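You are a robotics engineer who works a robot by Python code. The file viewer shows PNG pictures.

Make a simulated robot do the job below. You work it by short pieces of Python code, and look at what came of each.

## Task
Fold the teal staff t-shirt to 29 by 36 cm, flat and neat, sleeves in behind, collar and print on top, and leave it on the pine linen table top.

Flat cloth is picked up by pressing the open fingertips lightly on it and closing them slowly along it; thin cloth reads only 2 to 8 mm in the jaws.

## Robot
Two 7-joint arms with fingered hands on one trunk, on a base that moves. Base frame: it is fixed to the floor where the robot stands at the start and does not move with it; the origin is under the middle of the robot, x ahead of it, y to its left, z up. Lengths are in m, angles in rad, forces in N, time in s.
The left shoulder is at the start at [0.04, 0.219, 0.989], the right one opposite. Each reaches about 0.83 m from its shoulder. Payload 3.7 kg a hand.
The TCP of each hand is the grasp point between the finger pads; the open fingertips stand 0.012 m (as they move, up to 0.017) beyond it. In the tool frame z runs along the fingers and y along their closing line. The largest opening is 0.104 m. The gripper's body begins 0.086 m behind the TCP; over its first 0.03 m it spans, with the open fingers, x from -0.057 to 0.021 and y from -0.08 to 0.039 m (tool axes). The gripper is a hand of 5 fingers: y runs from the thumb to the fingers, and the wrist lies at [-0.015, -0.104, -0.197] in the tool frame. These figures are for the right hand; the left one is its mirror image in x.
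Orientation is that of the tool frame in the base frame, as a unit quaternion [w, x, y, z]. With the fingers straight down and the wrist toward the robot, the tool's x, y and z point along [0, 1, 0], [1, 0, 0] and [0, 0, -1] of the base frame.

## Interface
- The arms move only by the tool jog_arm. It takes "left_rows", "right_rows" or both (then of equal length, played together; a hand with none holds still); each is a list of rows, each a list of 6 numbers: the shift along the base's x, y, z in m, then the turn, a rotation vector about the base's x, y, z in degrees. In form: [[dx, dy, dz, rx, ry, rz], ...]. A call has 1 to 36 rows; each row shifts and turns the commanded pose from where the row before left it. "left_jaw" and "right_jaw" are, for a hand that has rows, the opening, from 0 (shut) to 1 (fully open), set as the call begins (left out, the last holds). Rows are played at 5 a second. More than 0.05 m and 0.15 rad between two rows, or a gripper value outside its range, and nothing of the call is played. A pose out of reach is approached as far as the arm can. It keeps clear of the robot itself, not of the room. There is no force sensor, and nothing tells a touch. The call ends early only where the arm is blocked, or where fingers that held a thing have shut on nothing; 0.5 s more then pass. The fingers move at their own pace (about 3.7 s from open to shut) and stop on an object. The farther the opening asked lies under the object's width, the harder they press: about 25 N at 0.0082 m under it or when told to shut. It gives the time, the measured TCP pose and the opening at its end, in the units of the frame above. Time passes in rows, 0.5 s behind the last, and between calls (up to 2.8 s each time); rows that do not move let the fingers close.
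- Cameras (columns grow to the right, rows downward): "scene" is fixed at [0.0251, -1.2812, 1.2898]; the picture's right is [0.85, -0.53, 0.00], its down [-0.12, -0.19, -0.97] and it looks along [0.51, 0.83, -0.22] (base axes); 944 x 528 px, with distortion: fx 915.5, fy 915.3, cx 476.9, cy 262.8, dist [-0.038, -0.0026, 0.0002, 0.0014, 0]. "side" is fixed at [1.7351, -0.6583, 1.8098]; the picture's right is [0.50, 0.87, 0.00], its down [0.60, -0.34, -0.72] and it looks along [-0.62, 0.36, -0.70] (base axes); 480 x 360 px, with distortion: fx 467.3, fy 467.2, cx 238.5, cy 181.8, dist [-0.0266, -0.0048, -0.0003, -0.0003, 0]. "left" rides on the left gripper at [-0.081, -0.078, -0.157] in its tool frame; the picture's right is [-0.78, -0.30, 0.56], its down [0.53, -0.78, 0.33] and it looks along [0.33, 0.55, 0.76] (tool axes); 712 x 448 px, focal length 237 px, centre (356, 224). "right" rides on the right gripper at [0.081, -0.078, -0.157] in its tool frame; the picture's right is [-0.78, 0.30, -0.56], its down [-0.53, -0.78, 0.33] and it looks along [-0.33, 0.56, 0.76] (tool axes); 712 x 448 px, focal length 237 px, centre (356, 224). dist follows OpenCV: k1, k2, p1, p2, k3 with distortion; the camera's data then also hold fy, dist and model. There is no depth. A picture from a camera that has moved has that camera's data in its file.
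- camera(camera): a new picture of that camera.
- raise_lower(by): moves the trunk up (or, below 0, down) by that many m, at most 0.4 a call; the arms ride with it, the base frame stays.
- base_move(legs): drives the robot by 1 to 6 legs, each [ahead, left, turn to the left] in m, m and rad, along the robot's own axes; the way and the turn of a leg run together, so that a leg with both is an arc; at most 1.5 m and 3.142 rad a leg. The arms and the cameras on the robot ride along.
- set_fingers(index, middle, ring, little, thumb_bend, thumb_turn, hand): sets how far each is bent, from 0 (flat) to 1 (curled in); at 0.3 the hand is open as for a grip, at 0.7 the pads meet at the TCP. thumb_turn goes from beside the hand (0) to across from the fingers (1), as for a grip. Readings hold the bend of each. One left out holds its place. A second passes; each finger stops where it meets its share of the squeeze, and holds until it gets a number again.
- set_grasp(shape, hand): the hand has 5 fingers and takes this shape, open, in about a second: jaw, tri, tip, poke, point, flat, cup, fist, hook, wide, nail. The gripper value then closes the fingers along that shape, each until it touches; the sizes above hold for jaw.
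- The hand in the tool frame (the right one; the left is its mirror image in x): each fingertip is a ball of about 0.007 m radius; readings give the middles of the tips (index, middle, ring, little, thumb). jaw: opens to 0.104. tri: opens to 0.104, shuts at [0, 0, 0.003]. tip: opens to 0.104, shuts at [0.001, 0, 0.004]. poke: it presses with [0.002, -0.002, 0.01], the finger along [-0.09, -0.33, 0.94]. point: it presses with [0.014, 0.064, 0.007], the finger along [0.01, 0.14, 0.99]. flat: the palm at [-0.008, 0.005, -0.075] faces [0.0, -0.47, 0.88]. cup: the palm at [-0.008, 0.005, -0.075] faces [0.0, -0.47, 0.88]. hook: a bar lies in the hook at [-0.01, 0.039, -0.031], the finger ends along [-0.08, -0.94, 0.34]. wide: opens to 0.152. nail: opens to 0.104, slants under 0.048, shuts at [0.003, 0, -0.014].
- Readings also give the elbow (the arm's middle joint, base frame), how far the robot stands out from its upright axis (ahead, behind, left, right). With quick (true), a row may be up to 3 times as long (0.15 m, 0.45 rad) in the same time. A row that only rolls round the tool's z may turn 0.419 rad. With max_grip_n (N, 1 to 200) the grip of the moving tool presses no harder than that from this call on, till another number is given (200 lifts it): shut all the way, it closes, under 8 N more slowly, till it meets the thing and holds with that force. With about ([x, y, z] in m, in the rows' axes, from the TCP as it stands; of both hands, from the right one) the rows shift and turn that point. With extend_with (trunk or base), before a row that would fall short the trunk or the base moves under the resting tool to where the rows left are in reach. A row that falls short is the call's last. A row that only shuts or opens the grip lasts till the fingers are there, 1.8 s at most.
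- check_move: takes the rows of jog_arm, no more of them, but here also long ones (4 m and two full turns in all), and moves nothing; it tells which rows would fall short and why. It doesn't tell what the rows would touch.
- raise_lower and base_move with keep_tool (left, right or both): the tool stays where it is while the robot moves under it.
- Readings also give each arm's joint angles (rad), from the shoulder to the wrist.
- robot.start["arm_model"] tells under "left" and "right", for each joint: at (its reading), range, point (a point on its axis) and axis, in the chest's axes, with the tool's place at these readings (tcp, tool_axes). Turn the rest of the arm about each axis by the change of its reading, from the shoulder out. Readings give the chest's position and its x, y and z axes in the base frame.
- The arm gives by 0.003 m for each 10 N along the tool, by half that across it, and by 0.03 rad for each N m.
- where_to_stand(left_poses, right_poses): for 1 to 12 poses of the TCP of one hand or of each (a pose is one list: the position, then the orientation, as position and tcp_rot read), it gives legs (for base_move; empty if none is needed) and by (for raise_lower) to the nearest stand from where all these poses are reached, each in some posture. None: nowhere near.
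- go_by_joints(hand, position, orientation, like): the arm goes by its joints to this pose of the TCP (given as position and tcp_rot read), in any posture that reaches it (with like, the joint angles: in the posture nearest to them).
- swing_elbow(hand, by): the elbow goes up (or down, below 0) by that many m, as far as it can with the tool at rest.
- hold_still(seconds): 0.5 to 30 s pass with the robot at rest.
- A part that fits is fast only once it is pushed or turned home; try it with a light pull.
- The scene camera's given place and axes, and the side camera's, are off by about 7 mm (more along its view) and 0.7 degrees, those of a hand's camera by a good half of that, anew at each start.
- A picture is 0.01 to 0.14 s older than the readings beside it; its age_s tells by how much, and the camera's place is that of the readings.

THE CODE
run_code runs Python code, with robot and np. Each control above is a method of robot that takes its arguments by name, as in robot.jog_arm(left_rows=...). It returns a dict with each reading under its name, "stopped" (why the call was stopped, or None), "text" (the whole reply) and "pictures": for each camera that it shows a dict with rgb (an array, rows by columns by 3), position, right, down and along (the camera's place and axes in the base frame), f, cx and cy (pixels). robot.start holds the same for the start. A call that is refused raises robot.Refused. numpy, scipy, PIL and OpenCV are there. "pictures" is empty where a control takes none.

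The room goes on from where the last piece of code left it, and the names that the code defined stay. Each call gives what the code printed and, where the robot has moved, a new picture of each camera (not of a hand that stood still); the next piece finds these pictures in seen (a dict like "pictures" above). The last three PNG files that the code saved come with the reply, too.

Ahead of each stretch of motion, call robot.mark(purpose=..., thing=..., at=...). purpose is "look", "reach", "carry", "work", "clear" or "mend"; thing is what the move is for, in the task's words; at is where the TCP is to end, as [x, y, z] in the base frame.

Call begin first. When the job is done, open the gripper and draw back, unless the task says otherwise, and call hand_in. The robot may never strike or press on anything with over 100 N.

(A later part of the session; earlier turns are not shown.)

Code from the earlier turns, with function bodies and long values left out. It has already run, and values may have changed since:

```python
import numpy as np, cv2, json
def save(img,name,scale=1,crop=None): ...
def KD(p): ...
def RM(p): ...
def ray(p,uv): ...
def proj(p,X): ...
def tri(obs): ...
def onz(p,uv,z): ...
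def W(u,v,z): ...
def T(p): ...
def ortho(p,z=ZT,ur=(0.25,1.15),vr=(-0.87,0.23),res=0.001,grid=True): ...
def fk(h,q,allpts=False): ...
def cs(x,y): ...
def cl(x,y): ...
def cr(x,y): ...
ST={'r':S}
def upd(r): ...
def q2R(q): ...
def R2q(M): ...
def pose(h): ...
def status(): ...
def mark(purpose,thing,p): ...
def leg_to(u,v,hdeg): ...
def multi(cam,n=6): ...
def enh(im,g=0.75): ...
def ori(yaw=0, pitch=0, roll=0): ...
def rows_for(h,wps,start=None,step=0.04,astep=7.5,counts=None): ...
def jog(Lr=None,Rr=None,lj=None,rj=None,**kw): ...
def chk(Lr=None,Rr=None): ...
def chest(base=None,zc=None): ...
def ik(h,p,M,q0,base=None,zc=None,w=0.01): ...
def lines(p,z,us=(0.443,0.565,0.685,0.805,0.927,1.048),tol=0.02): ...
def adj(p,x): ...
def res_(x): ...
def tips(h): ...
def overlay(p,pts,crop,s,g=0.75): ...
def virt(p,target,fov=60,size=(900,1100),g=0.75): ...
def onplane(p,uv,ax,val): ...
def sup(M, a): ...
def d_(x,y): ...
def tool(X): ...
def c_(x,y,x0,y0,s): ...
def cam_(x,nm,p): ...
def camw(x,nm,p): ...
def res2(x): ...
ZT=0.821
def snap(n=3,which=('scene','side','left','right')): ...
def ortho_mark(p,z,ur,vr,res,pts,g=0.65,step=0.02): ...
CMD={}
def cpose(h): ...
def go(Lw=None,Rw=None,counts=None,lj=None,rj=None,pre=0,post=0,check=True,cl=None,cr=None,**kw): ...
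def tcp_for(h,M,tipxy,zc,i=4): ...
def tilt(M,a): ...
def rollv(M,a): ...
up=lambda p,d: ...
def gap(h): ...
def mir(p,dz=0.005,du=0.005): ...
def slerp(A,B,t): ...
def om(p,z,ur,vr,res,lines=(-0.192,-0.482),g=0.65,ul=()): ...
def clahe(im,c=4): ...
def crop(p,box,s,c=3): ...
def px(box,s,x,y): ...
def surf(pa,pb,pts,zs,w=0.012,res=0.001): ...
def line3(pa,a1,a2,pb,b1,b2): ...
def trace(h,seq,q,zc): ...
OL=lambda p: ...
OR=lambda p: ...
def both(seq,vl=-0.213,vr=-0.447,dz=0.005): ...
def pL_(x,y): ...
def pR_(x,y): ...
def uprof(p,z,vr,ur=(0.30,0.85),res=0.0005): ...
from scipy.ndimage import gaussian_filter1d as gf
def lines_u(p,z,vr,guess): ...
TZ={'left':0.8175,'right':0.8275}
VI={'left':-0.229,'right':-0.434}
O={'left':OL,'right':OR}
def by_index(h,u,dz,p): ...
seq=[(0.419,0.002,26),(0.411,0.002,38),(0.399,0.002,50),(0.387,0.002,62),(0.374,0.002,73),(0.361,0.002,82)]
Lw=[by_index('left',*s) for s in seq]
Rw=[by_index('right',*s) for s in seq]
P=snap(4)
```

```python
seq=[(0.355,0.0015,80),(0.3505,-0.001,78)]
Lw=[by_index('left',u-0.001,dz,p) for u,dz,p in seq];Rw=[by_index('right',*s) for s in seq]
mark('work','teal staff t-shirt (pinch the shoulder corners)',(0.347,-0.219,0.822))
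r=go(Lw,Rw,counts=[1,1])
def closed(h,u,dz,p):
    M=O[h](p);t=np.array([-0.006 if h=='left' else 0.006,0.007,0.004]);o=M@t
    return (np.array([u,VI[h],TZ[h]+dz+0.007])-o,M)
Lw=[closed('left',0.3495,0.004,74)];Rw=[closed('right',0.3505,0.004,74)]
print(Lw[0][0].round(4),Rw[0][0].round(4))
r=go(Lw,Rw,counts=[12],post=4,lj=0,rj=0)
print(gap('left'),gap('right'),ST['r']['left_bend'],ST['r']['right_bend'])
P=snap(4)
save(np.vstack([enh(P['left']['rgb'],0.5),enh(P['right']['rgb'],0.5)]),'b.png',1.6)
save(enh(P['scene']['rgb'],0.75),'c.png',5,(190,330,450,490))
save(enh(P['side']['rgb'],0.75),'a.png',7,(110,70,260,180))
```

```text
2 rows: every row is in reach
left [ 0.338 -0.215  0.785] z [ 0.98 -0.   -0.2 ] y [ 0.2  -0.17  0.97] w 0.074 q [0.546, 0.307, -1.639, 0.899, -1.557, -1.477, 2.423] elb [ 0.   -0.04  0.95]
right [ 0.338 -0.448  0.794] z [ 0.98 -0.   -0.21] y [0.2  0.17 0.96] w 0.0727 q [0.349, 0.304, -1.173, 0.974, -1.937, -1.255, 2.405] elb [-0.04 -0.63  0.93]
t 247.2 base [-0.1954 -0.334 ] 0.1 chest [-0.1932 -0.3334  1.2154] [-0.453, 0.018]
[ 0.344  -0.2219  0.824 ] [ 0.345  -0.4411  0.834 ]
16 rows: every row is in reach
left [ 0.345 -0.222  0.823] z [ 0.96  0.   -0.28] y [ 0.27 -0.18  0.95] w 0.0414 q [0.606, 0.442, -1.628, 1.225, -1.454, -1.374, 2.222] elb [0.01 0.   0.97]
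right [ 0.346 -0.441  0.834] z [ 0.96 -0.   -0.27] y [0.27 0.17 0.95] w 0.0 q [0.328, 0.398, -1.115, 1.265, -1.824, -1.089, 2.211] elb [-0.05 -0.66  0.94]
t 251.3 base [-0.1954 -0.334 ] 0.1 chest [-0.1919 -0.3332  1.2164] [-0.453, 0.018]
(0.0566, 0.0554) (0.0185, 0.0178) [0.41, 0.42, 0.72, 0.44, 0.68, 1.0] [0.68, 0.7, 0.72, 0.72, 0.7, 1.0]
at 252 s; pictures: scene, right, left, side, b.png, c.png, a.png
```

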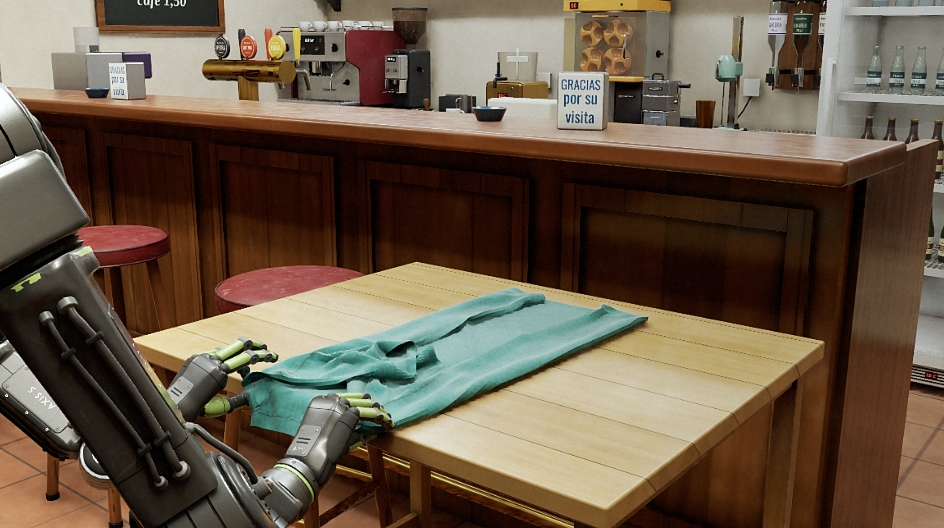

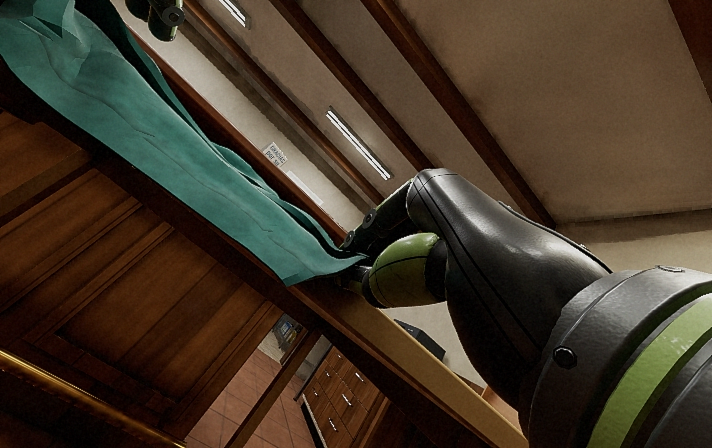

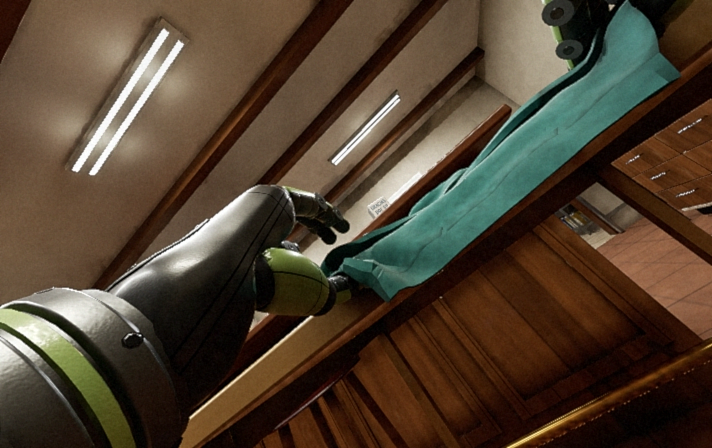

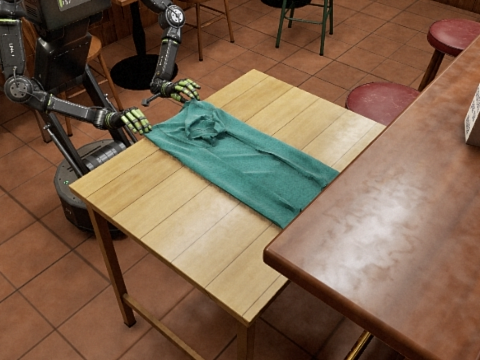

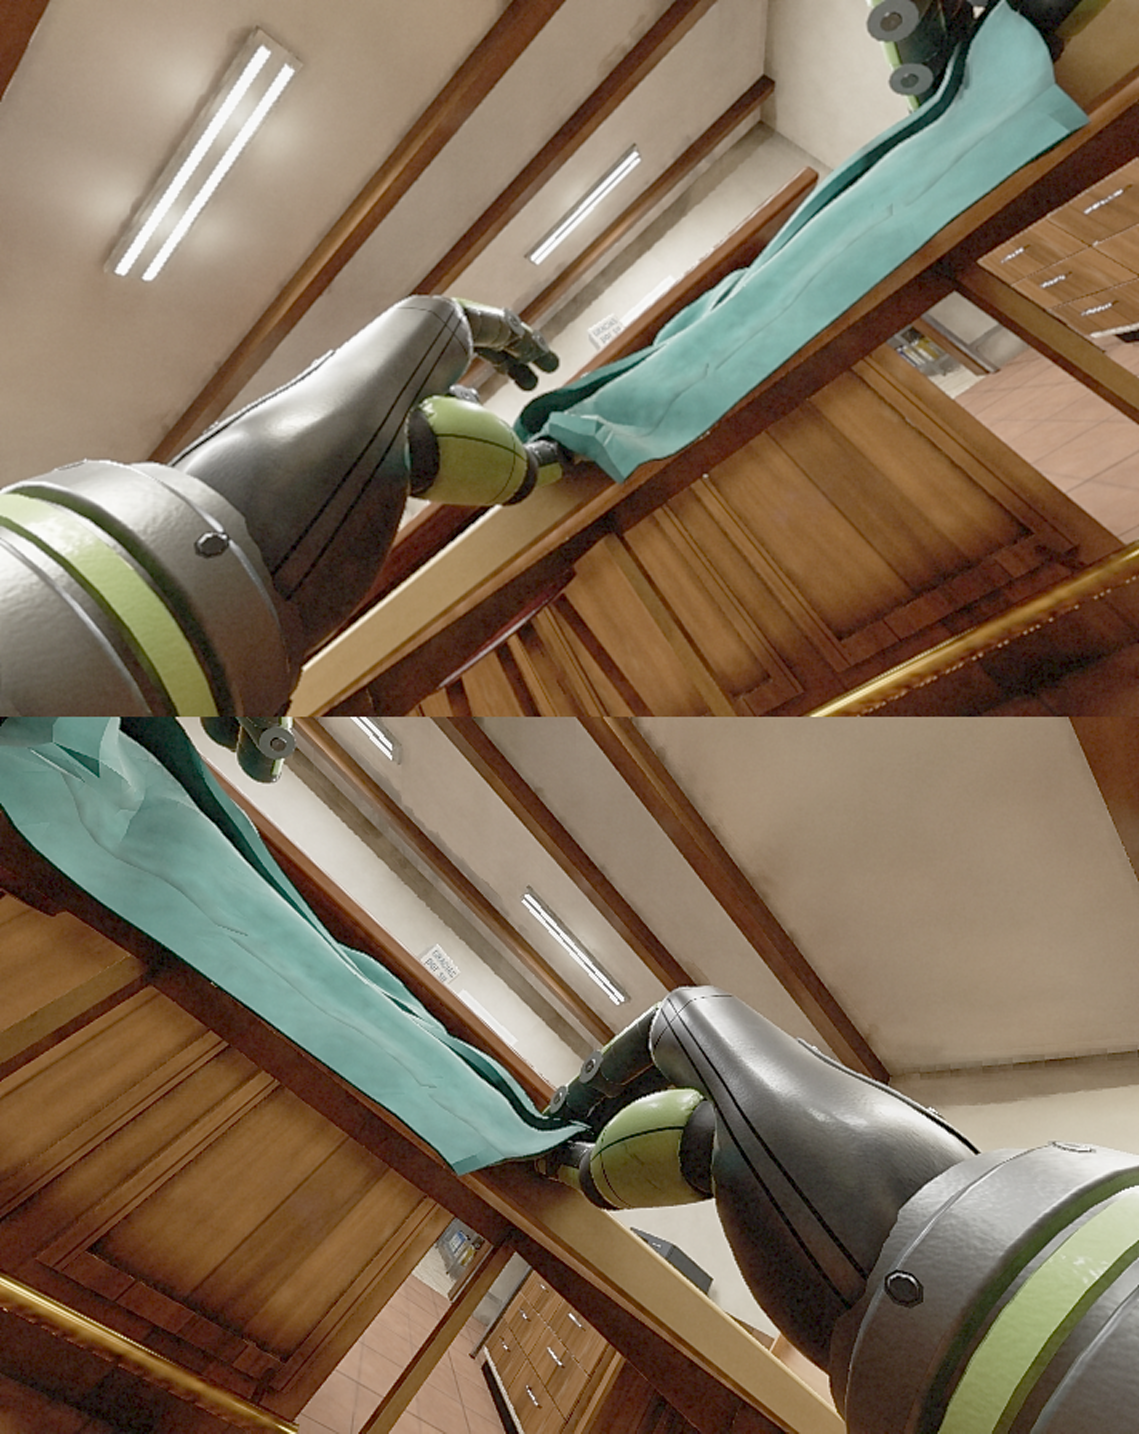

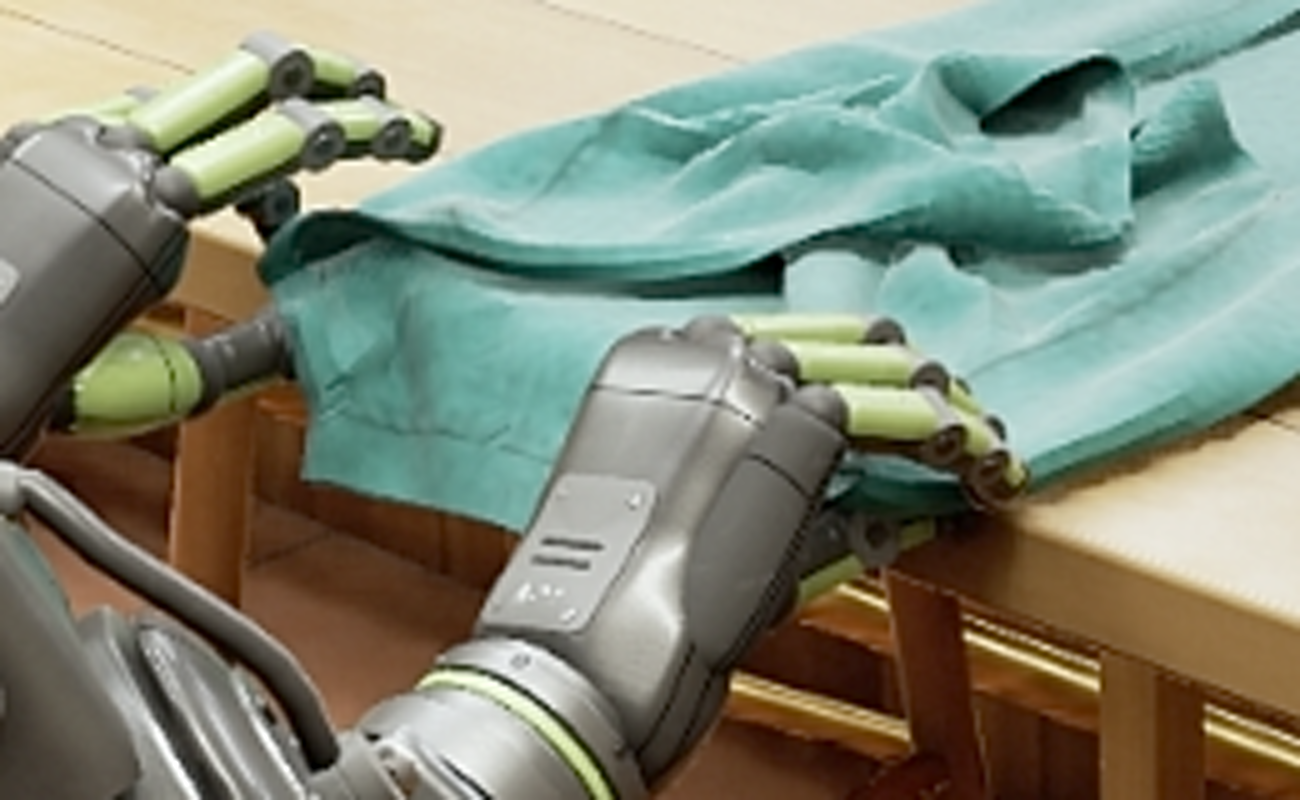

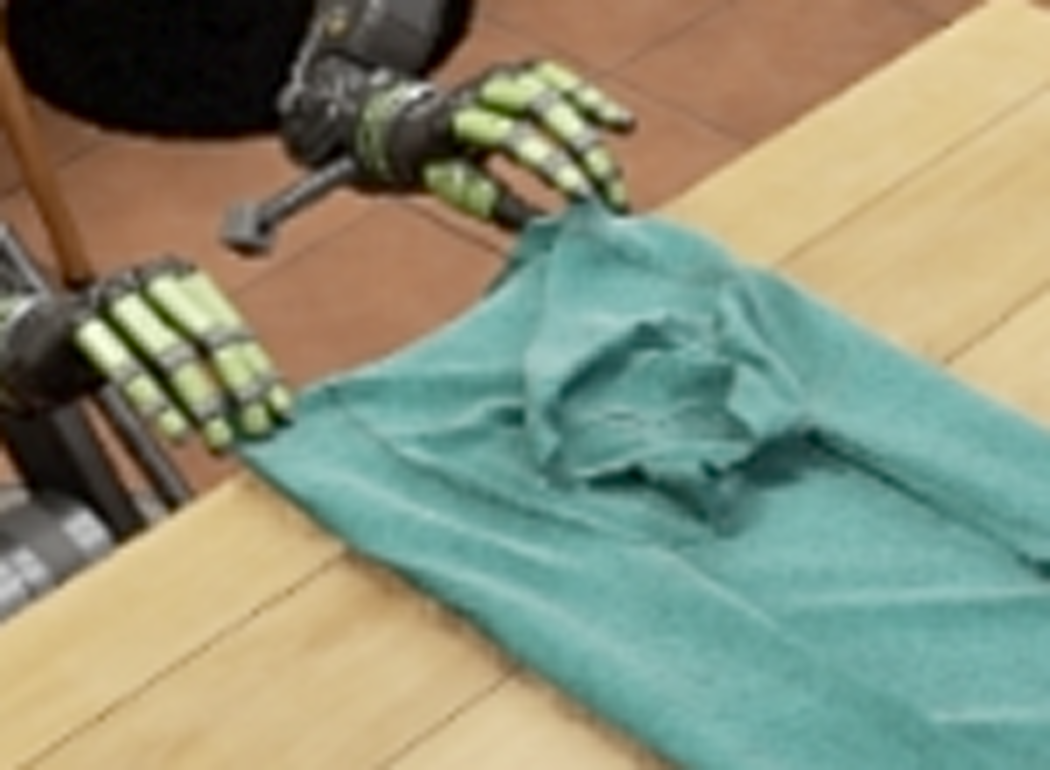

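```python
mark('mend','teal staff t-shirt (left shoulder corner, fingers stayed open)',(0.345,-0.222,0.823))
r=upd(robot.set_fingers(hand='left',index=0.76,middle=0.76,little=0.72,thumb_bend=0.73))
print(gap('left'),ST['r']['left_bend'],ST['r']['left_shape'],ST['r']['left_grip_width'])
P=snap(4)
save(np.vstack([enh(P['left']['rgb'],0.5),enh(P['right']['rgb'],0.5)]),'b.png',1.6)
save(enh(P['scene']['rgb'],0.75),'c.png',5,(190,330,450,490))
```

```text
(0.0185, 0.0194) [0.7, 0.71, 0.72, 0.56, 0.71, 1.0] fingers 0.0031
at 253 s; pictures: scene, left, side, b.png, c.png
```

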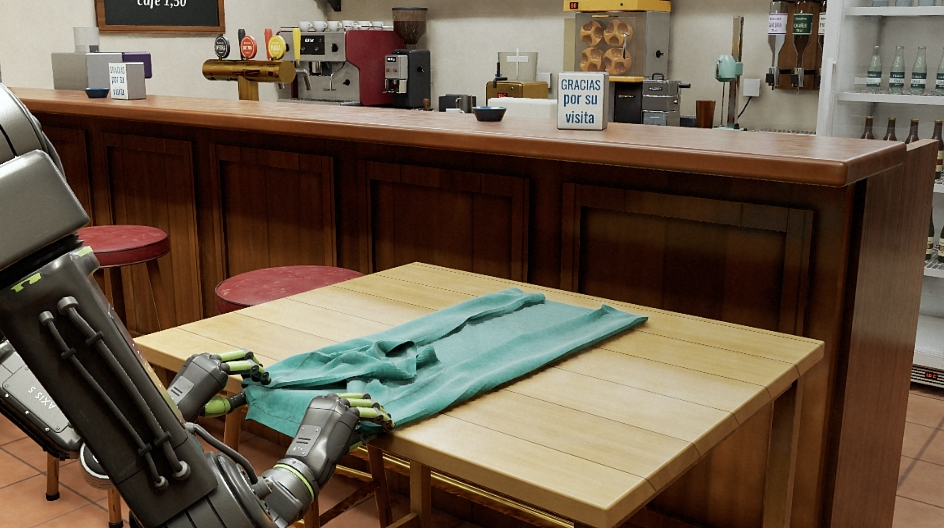

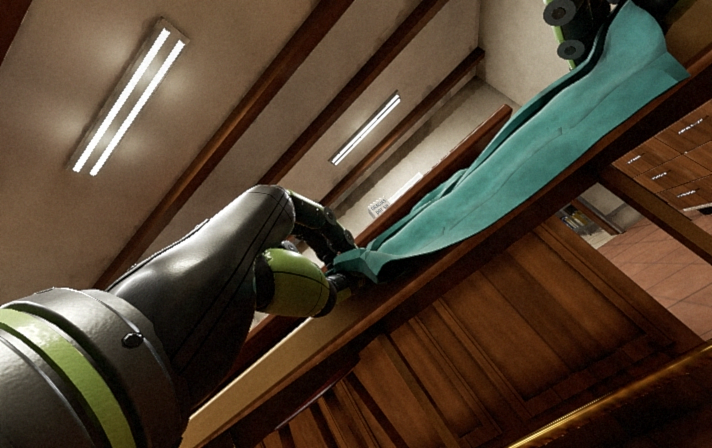

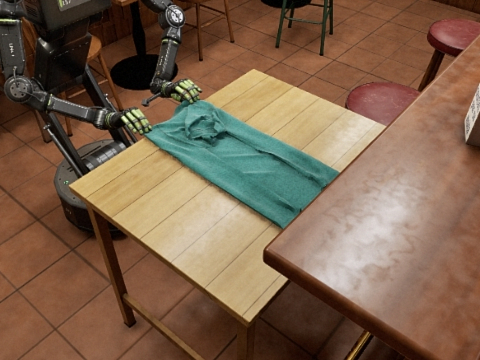

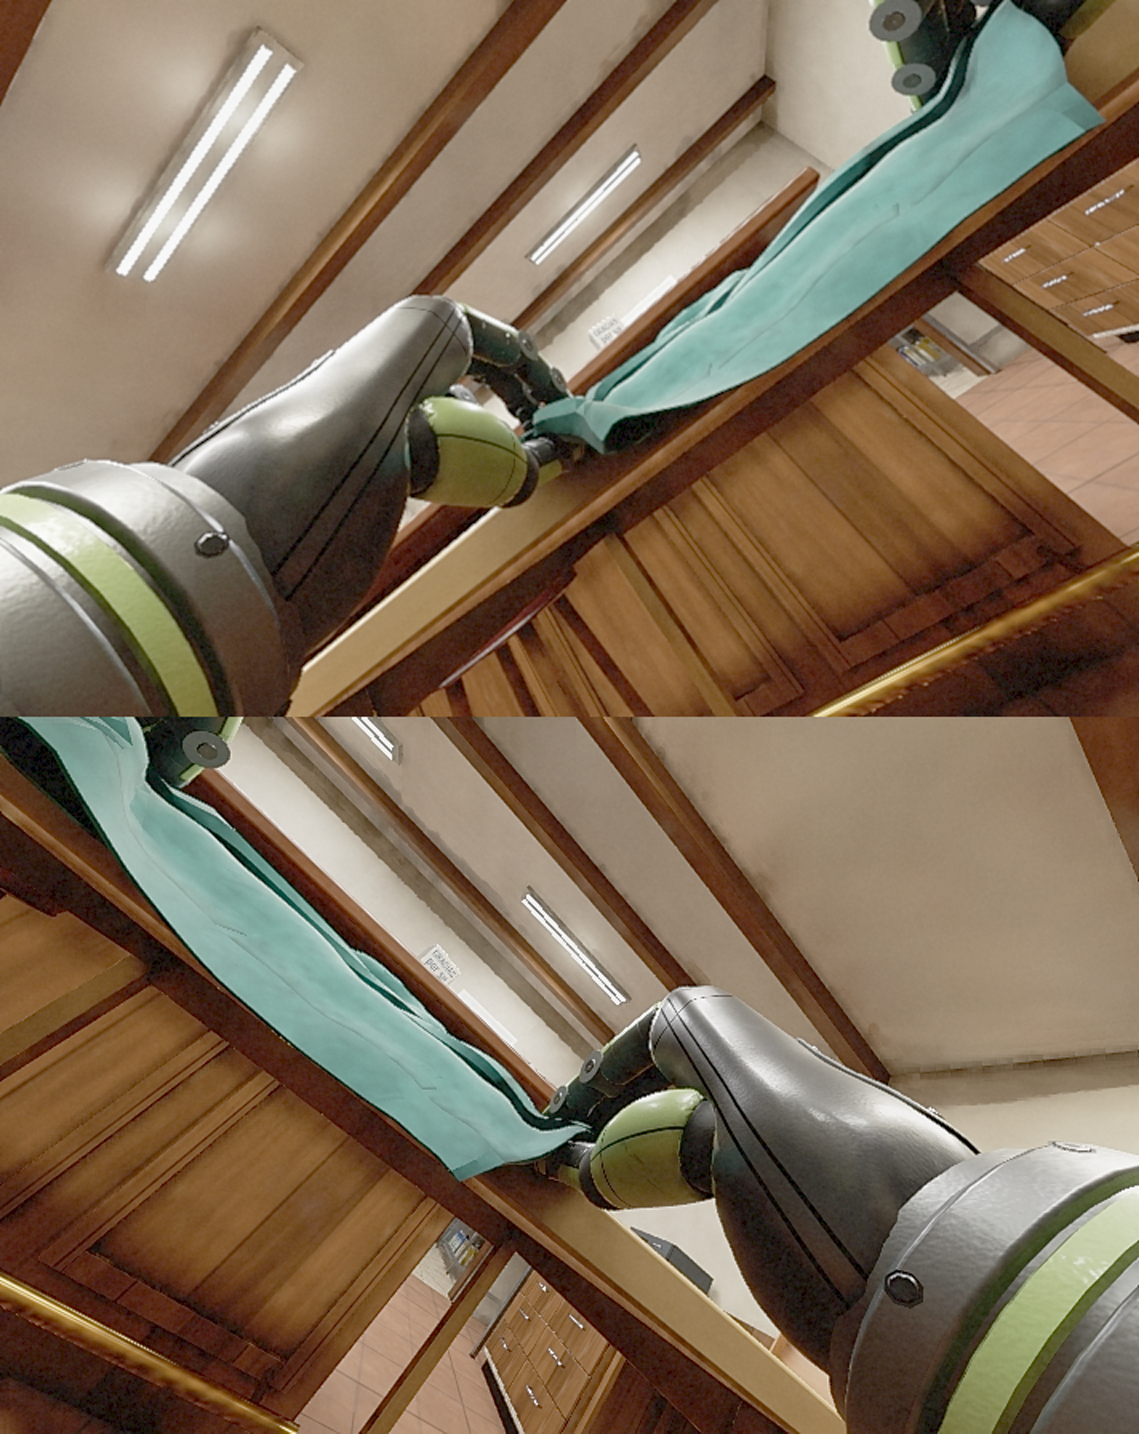

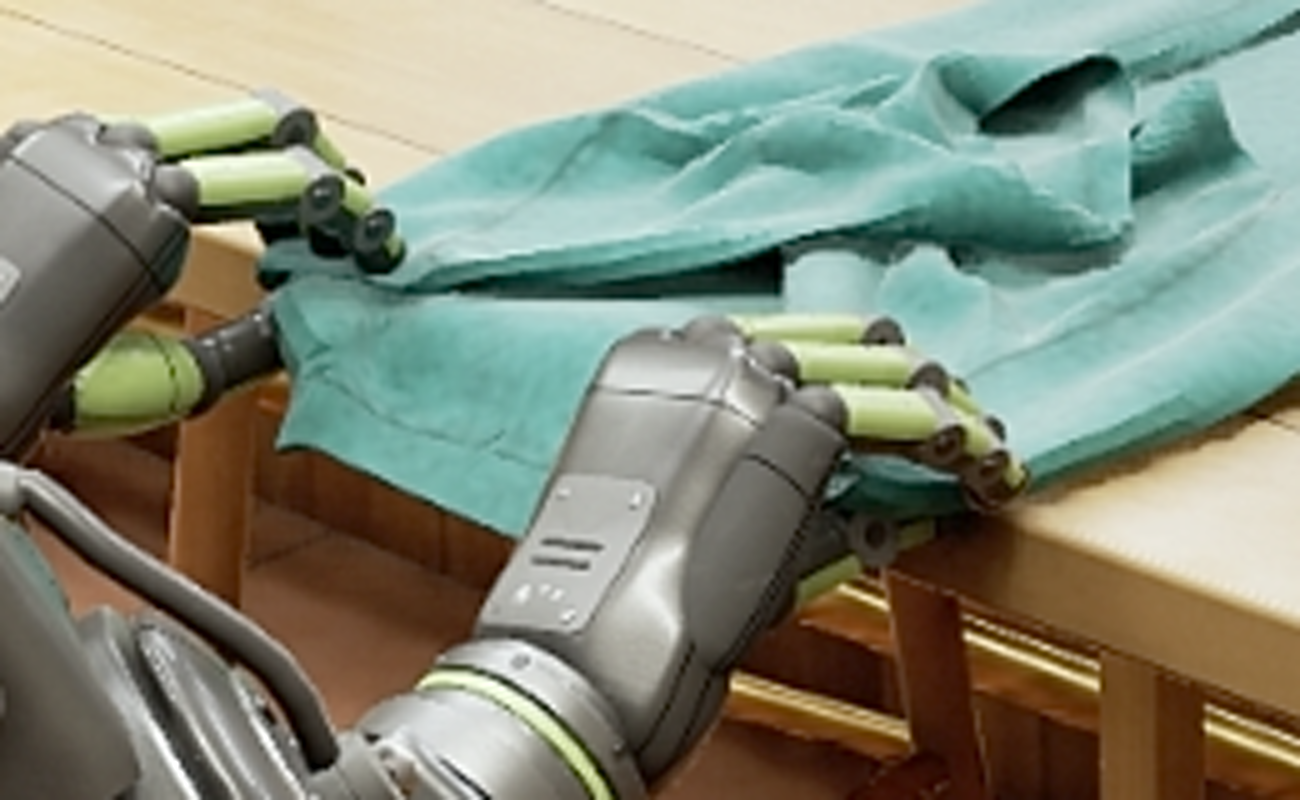

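```python
def both(seq,vl=-0.217,vr=-0.446,dz=0.010):
    return [((u,vl,z),OL(p)) for u,z,p in seq],[((u,vr,z+dz),OR(p)) for u,z,p in seq]
Lw,Rw=both([(0.325,0.832,74),(0.173,0.84,72),(0.184,0.885,60),(0.218,0.936,42),(0.262,0.973,25)])
mark('work','teal staff t-shirt (cross fold: draw in and lift the collar end)',Lw[-1][0])
r=go(Lw,Rw,counts=[2,7,3,3,3])
print(gap('left'),gap('right'),ST['r']['left_shape'])
P=snap(4)
save(om(P['side'],ZT+0.008,(0.22,1.0),(-0.56,-0.12),0.0008),'a.png')
save(enh(P['side']['rgb'],0.75),'b.png',5,(90,30,330,230))
save(enh(P['scene']['rgb'],0.75),'c.png',3,(130,200,640,480))
```

```text
18 rows: every row is in reach
left [ 0.263 -0.217  0.973] z [ 0.43  0.   -0.9 ] y [ 0.89 -0.17  0.42] w 0.0022 q [0.894, 0.805, -1.292, 2.353, 0.037, -1.429, 1.232] elb [0.03 0.1  1.08]
right [ 0.263 -0.446  0.982] z [ 0.42 -0.   -0.91] y [0.89 0.17 0.42] w 0.0 q [0.463, 0.578, -0.775, 2.365, -0.023, -1.47, 0.785] elb [-0.02 -0.71  0.98]
t 257.4 base [-0.1954 -0.334 ] 0.1 chest [-0.1917 -0.3331  1.2166] [-0.453, 0.018]
(0.0169, 0.019) (0.0166, 0.0188) fingers
at 258 s; pictures: scene, right, left, side, a.png, b.png, c.png
```

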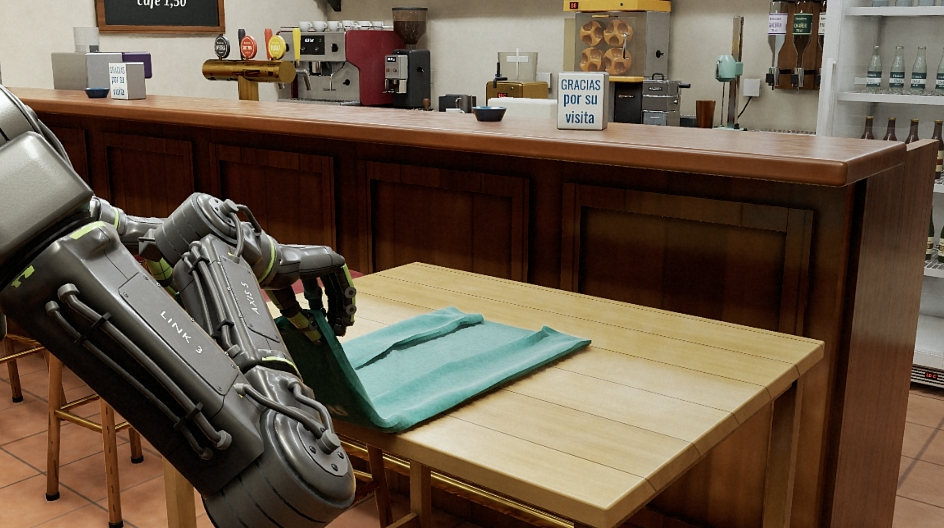

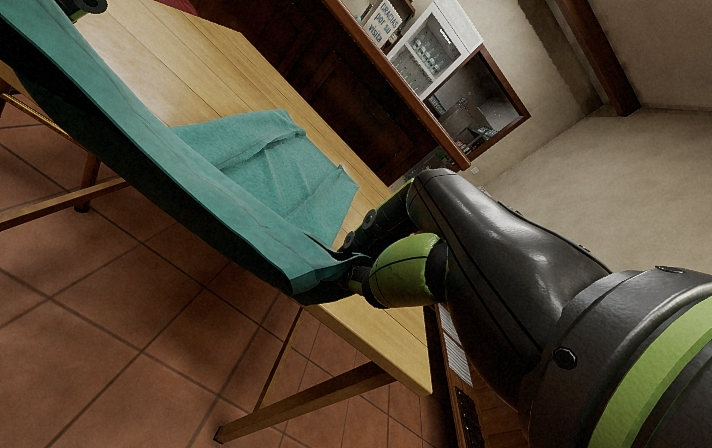

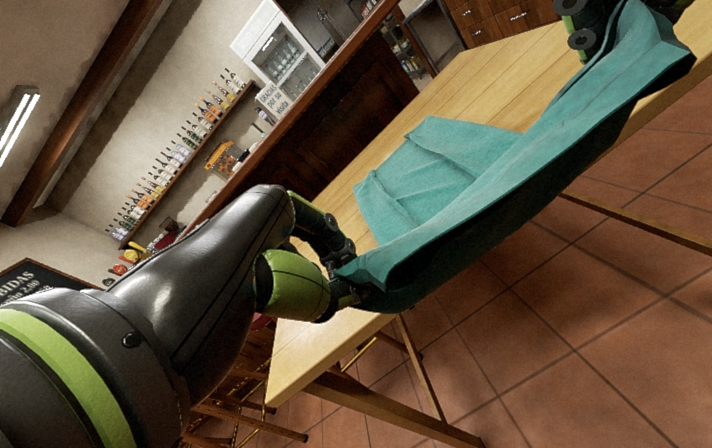

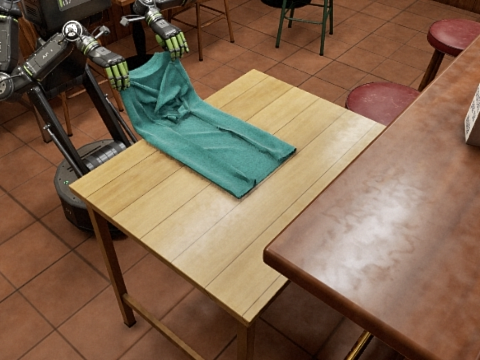

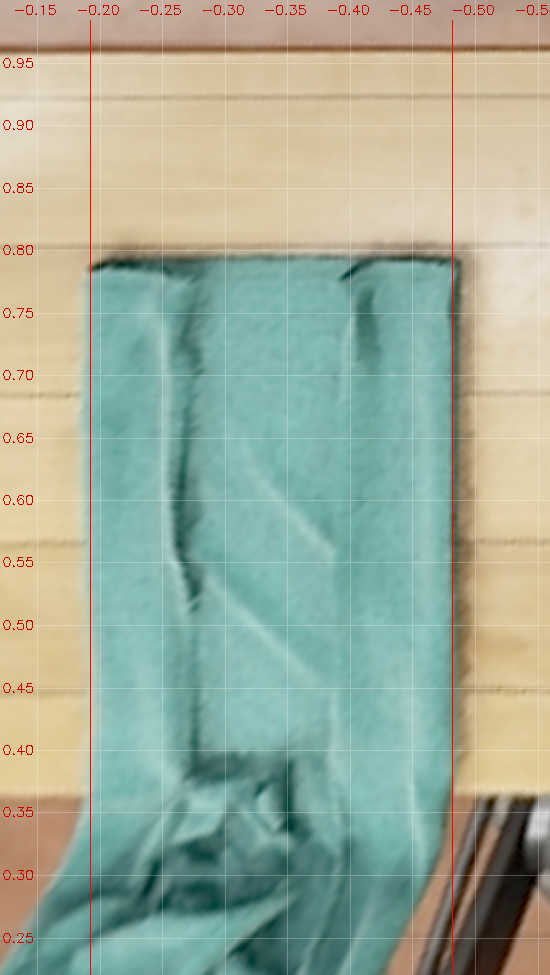

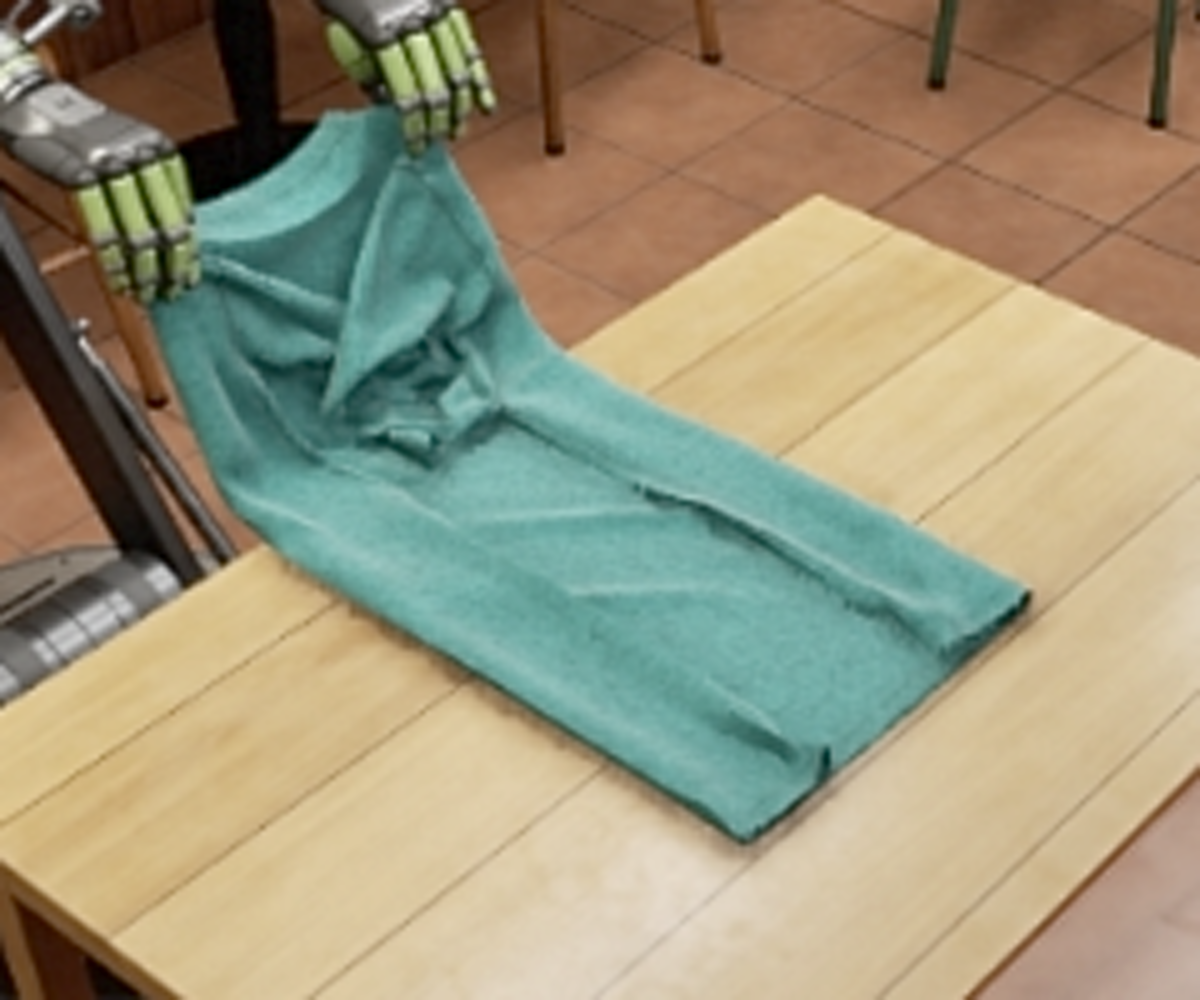

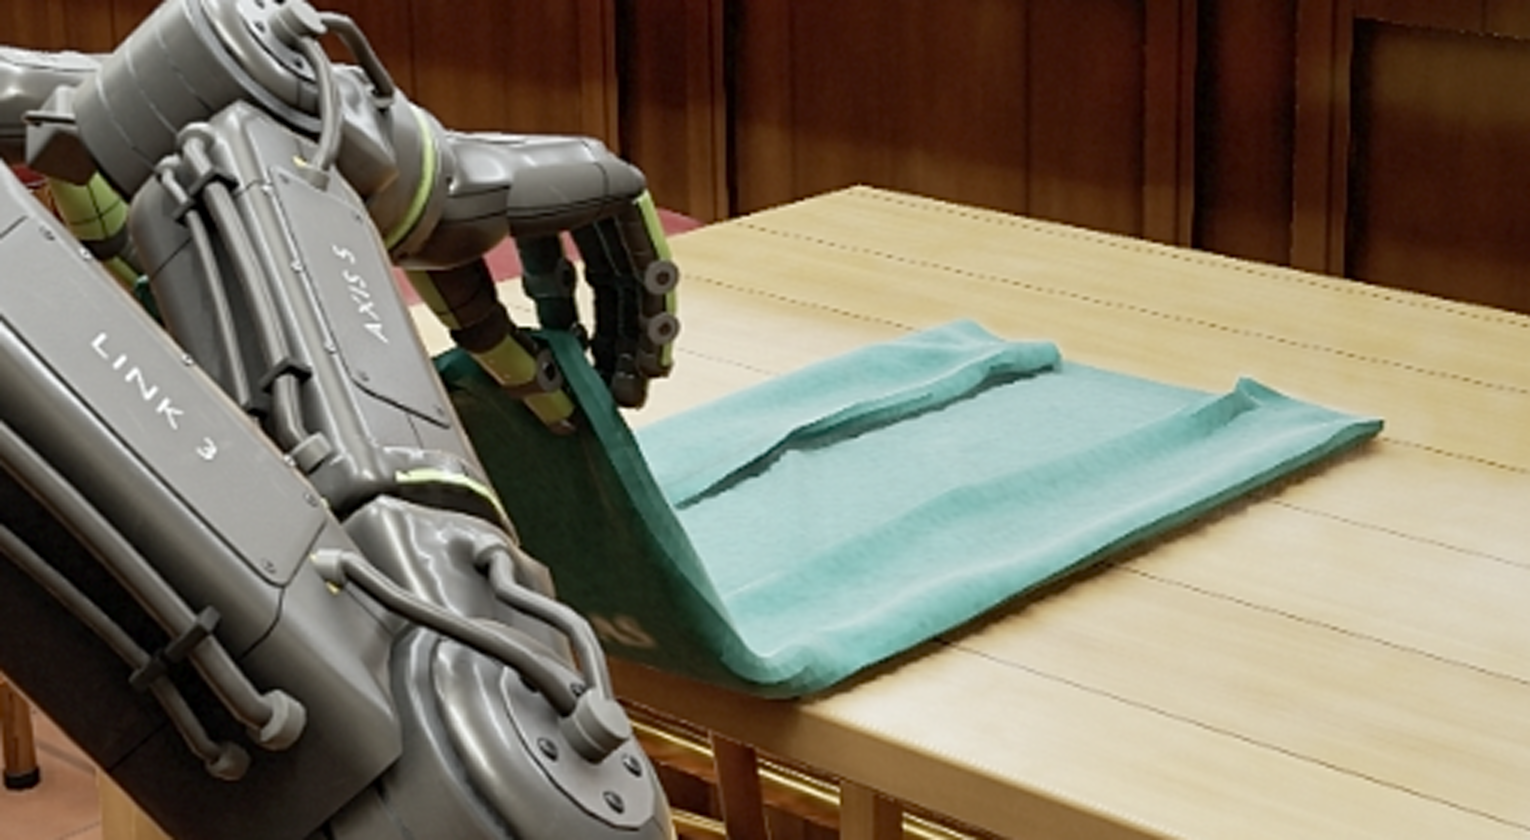

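```python
mark('work','teal staff t-shirt (cross fold: carry the collar end over)',(0.51,-0.219,0.973))
r=upd(robot.base_move(legs=[leg_to(0.05,-0.336,0)]));CMD.clear();status()
print(gap('left'),gap('right'))
P=snap(4)
save(om(P['side'],ZT+0.008,(0.22,1.0),(-0.56,-0.12),0.0008),'a.png')
save(enh(P['side']['rgb'],0.75),'b.png',5,(110,40,330,230))
save(enh(P['scene']['rgb'],0.75),'c.png',3,(200,200,640,480))
```

```text
left [ 0.508 -0.219  0.972] z [ 0.42  0.   -0.91] y [ 0.89 -0.17  0.41] w 0.0022 q [0.894, 0.805, -1.29, 2.351, 0.044, -1.428, 1.232] elb [0.28 0.1  1.08]
right [ 0.509 -0.447  0.981] z [ 0.43 -0.   -0.91] y [0.89 0.17 0.42] w 0.0 q [0.461, 0.578, -0.778, 2.363, -0.028, -1.466, 0.787] elb [ 0.23 -0.72  0.98]
t 260.7 base [ 0.05   -0.3374] 0.3 chest [ 0.0541 -0.3352  1.2165] [-0.454, 0.017]
(0.0169, 0.019) (0.0166, 0.0188)
at 261 s; pictures: scene, right, left, side, a.png, b.png, c.png
```

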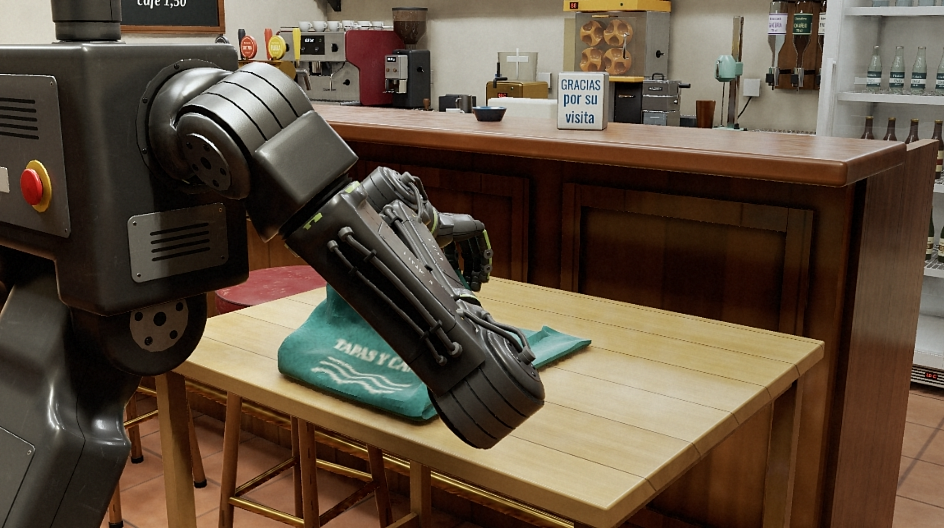

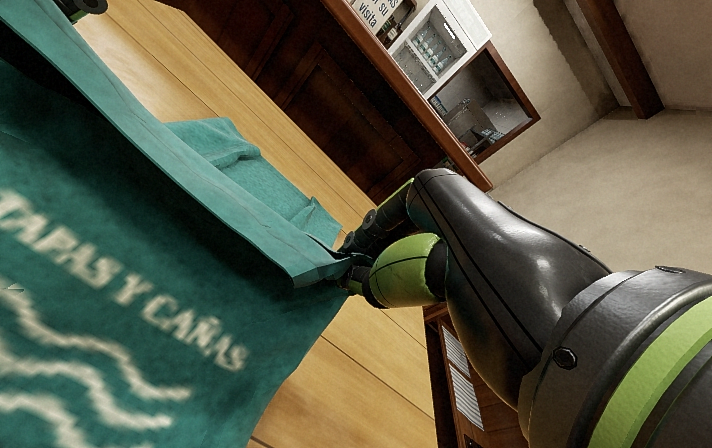

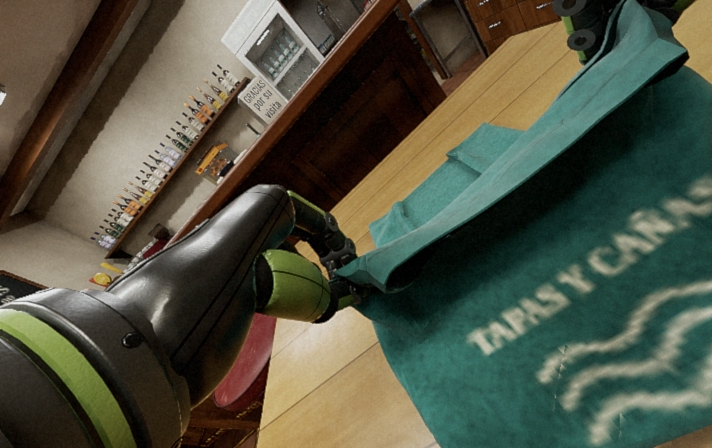

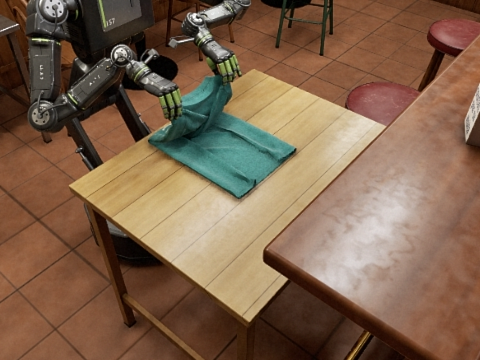

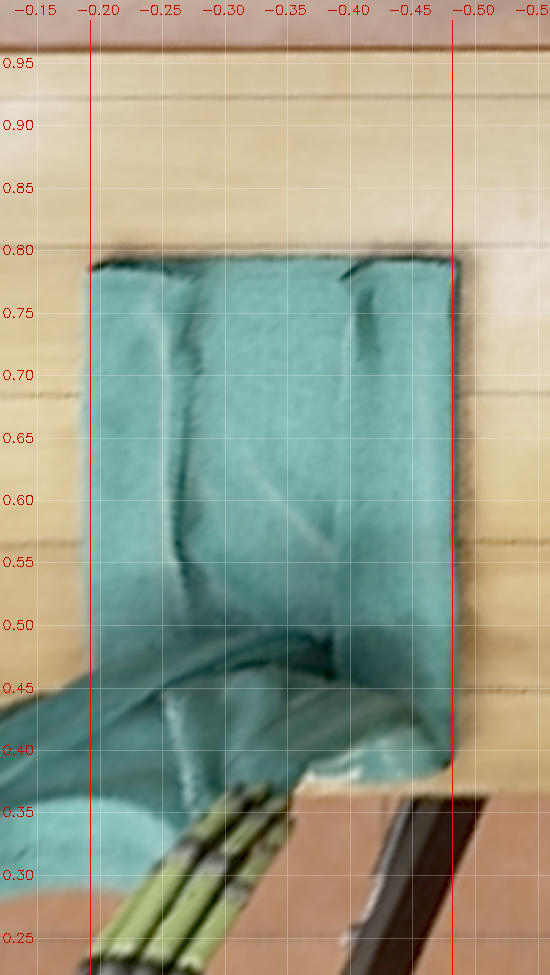

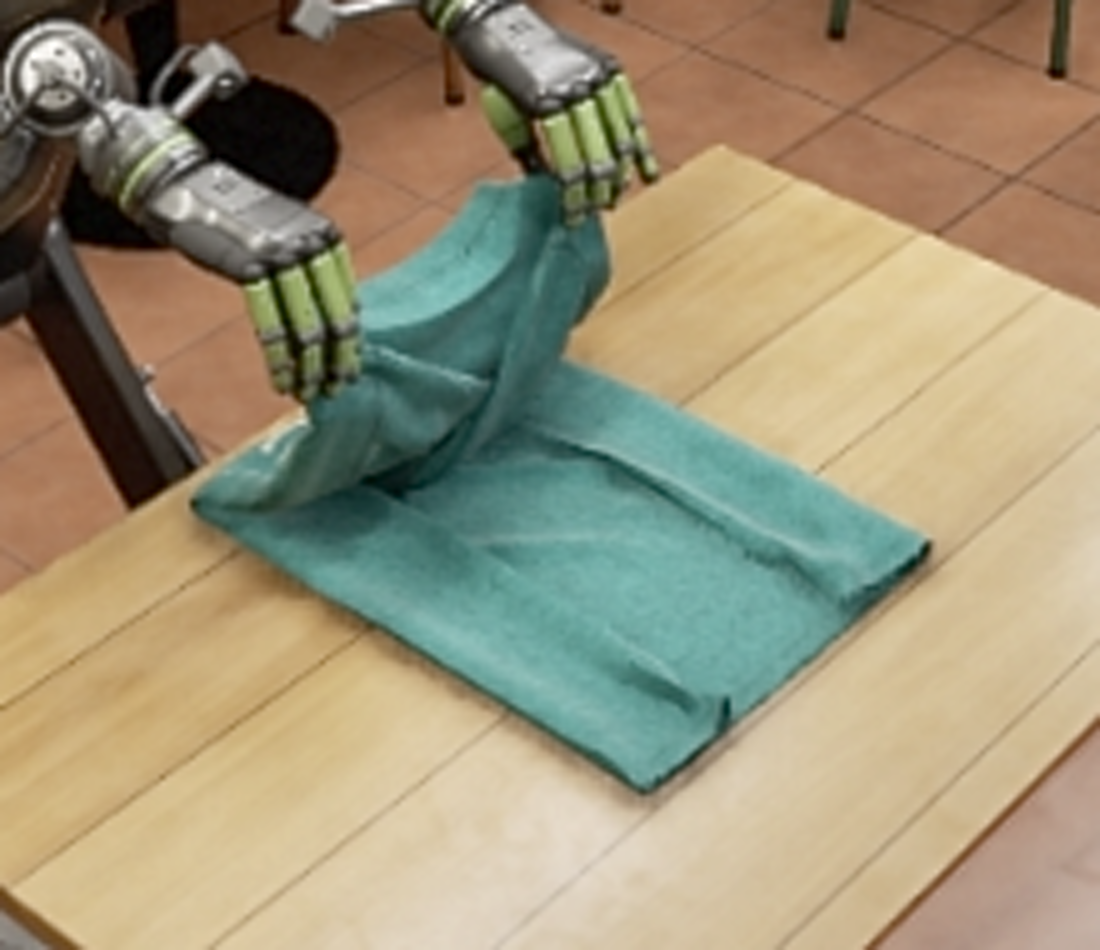

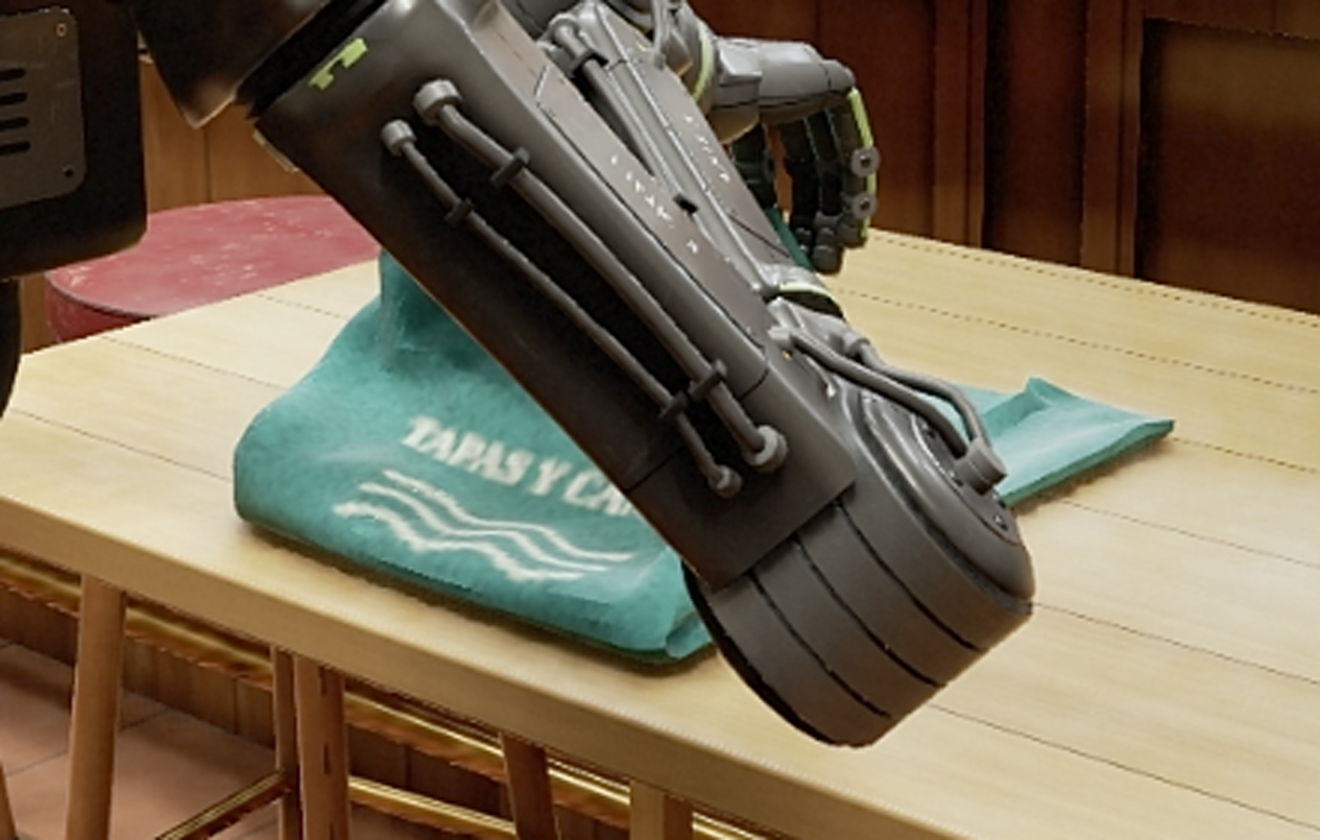

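```python
mark('work','teal staff t-shirt (cross fold: carry the collar end over)',(0.70,-0.221,0.973))
r=upd(robot.base_move(legs=[leg_to(0.238,-0.340,0)]));CMD.clear();status()
print(gap('left'),gap('right'))
P=snap(4)
save(om(P['side'],ZT+0.008,(0.33,1.0),(-0.56,-0.12),0.0008),'a.png')
save(enh(P['side']['rgb'],0.75),'b.png',5,(130,50,350,240))
save(np.hstack([om(P['left'],ZT+0.02,(0.35,0.85),(-0.56,-0.12),0.0007),om(P['right'],ZT+0.02,(0.35,0.85),(-0.56,-0.12),0.0007)]),'c.png')
```

```text
left [ 0.697 -0.227  0.972] z [ 0.42 -0.   -0.91] y [ 0.89 -0.18  0.42] w 0.0022 q [0.894, 0.805, -1.29, 2.351, 0.044, -1.428, 1.232] elb [0.47 0.09 1.08]
right [ 0.695 -0.455  0.981] z [ 0.43 -0.   -0.91] y [0.89 0.17 0.42] w 0.0 q [0.461, 0.578, -0.778, 2.363, -0.028, -1.466, 0.787] elb [ 0.41 -0.72  0.98]
t 263.1 base [ 0.2371 -0.3376] -0.4 chest [ 0.2416 -0.3382  1.2165] [-0.454, 0.017]
(0.0169, 0.019) (0.0166, 0.0188)
at 263 s; pictures: scene, right, left, side, a.png, b.png, c.png
```

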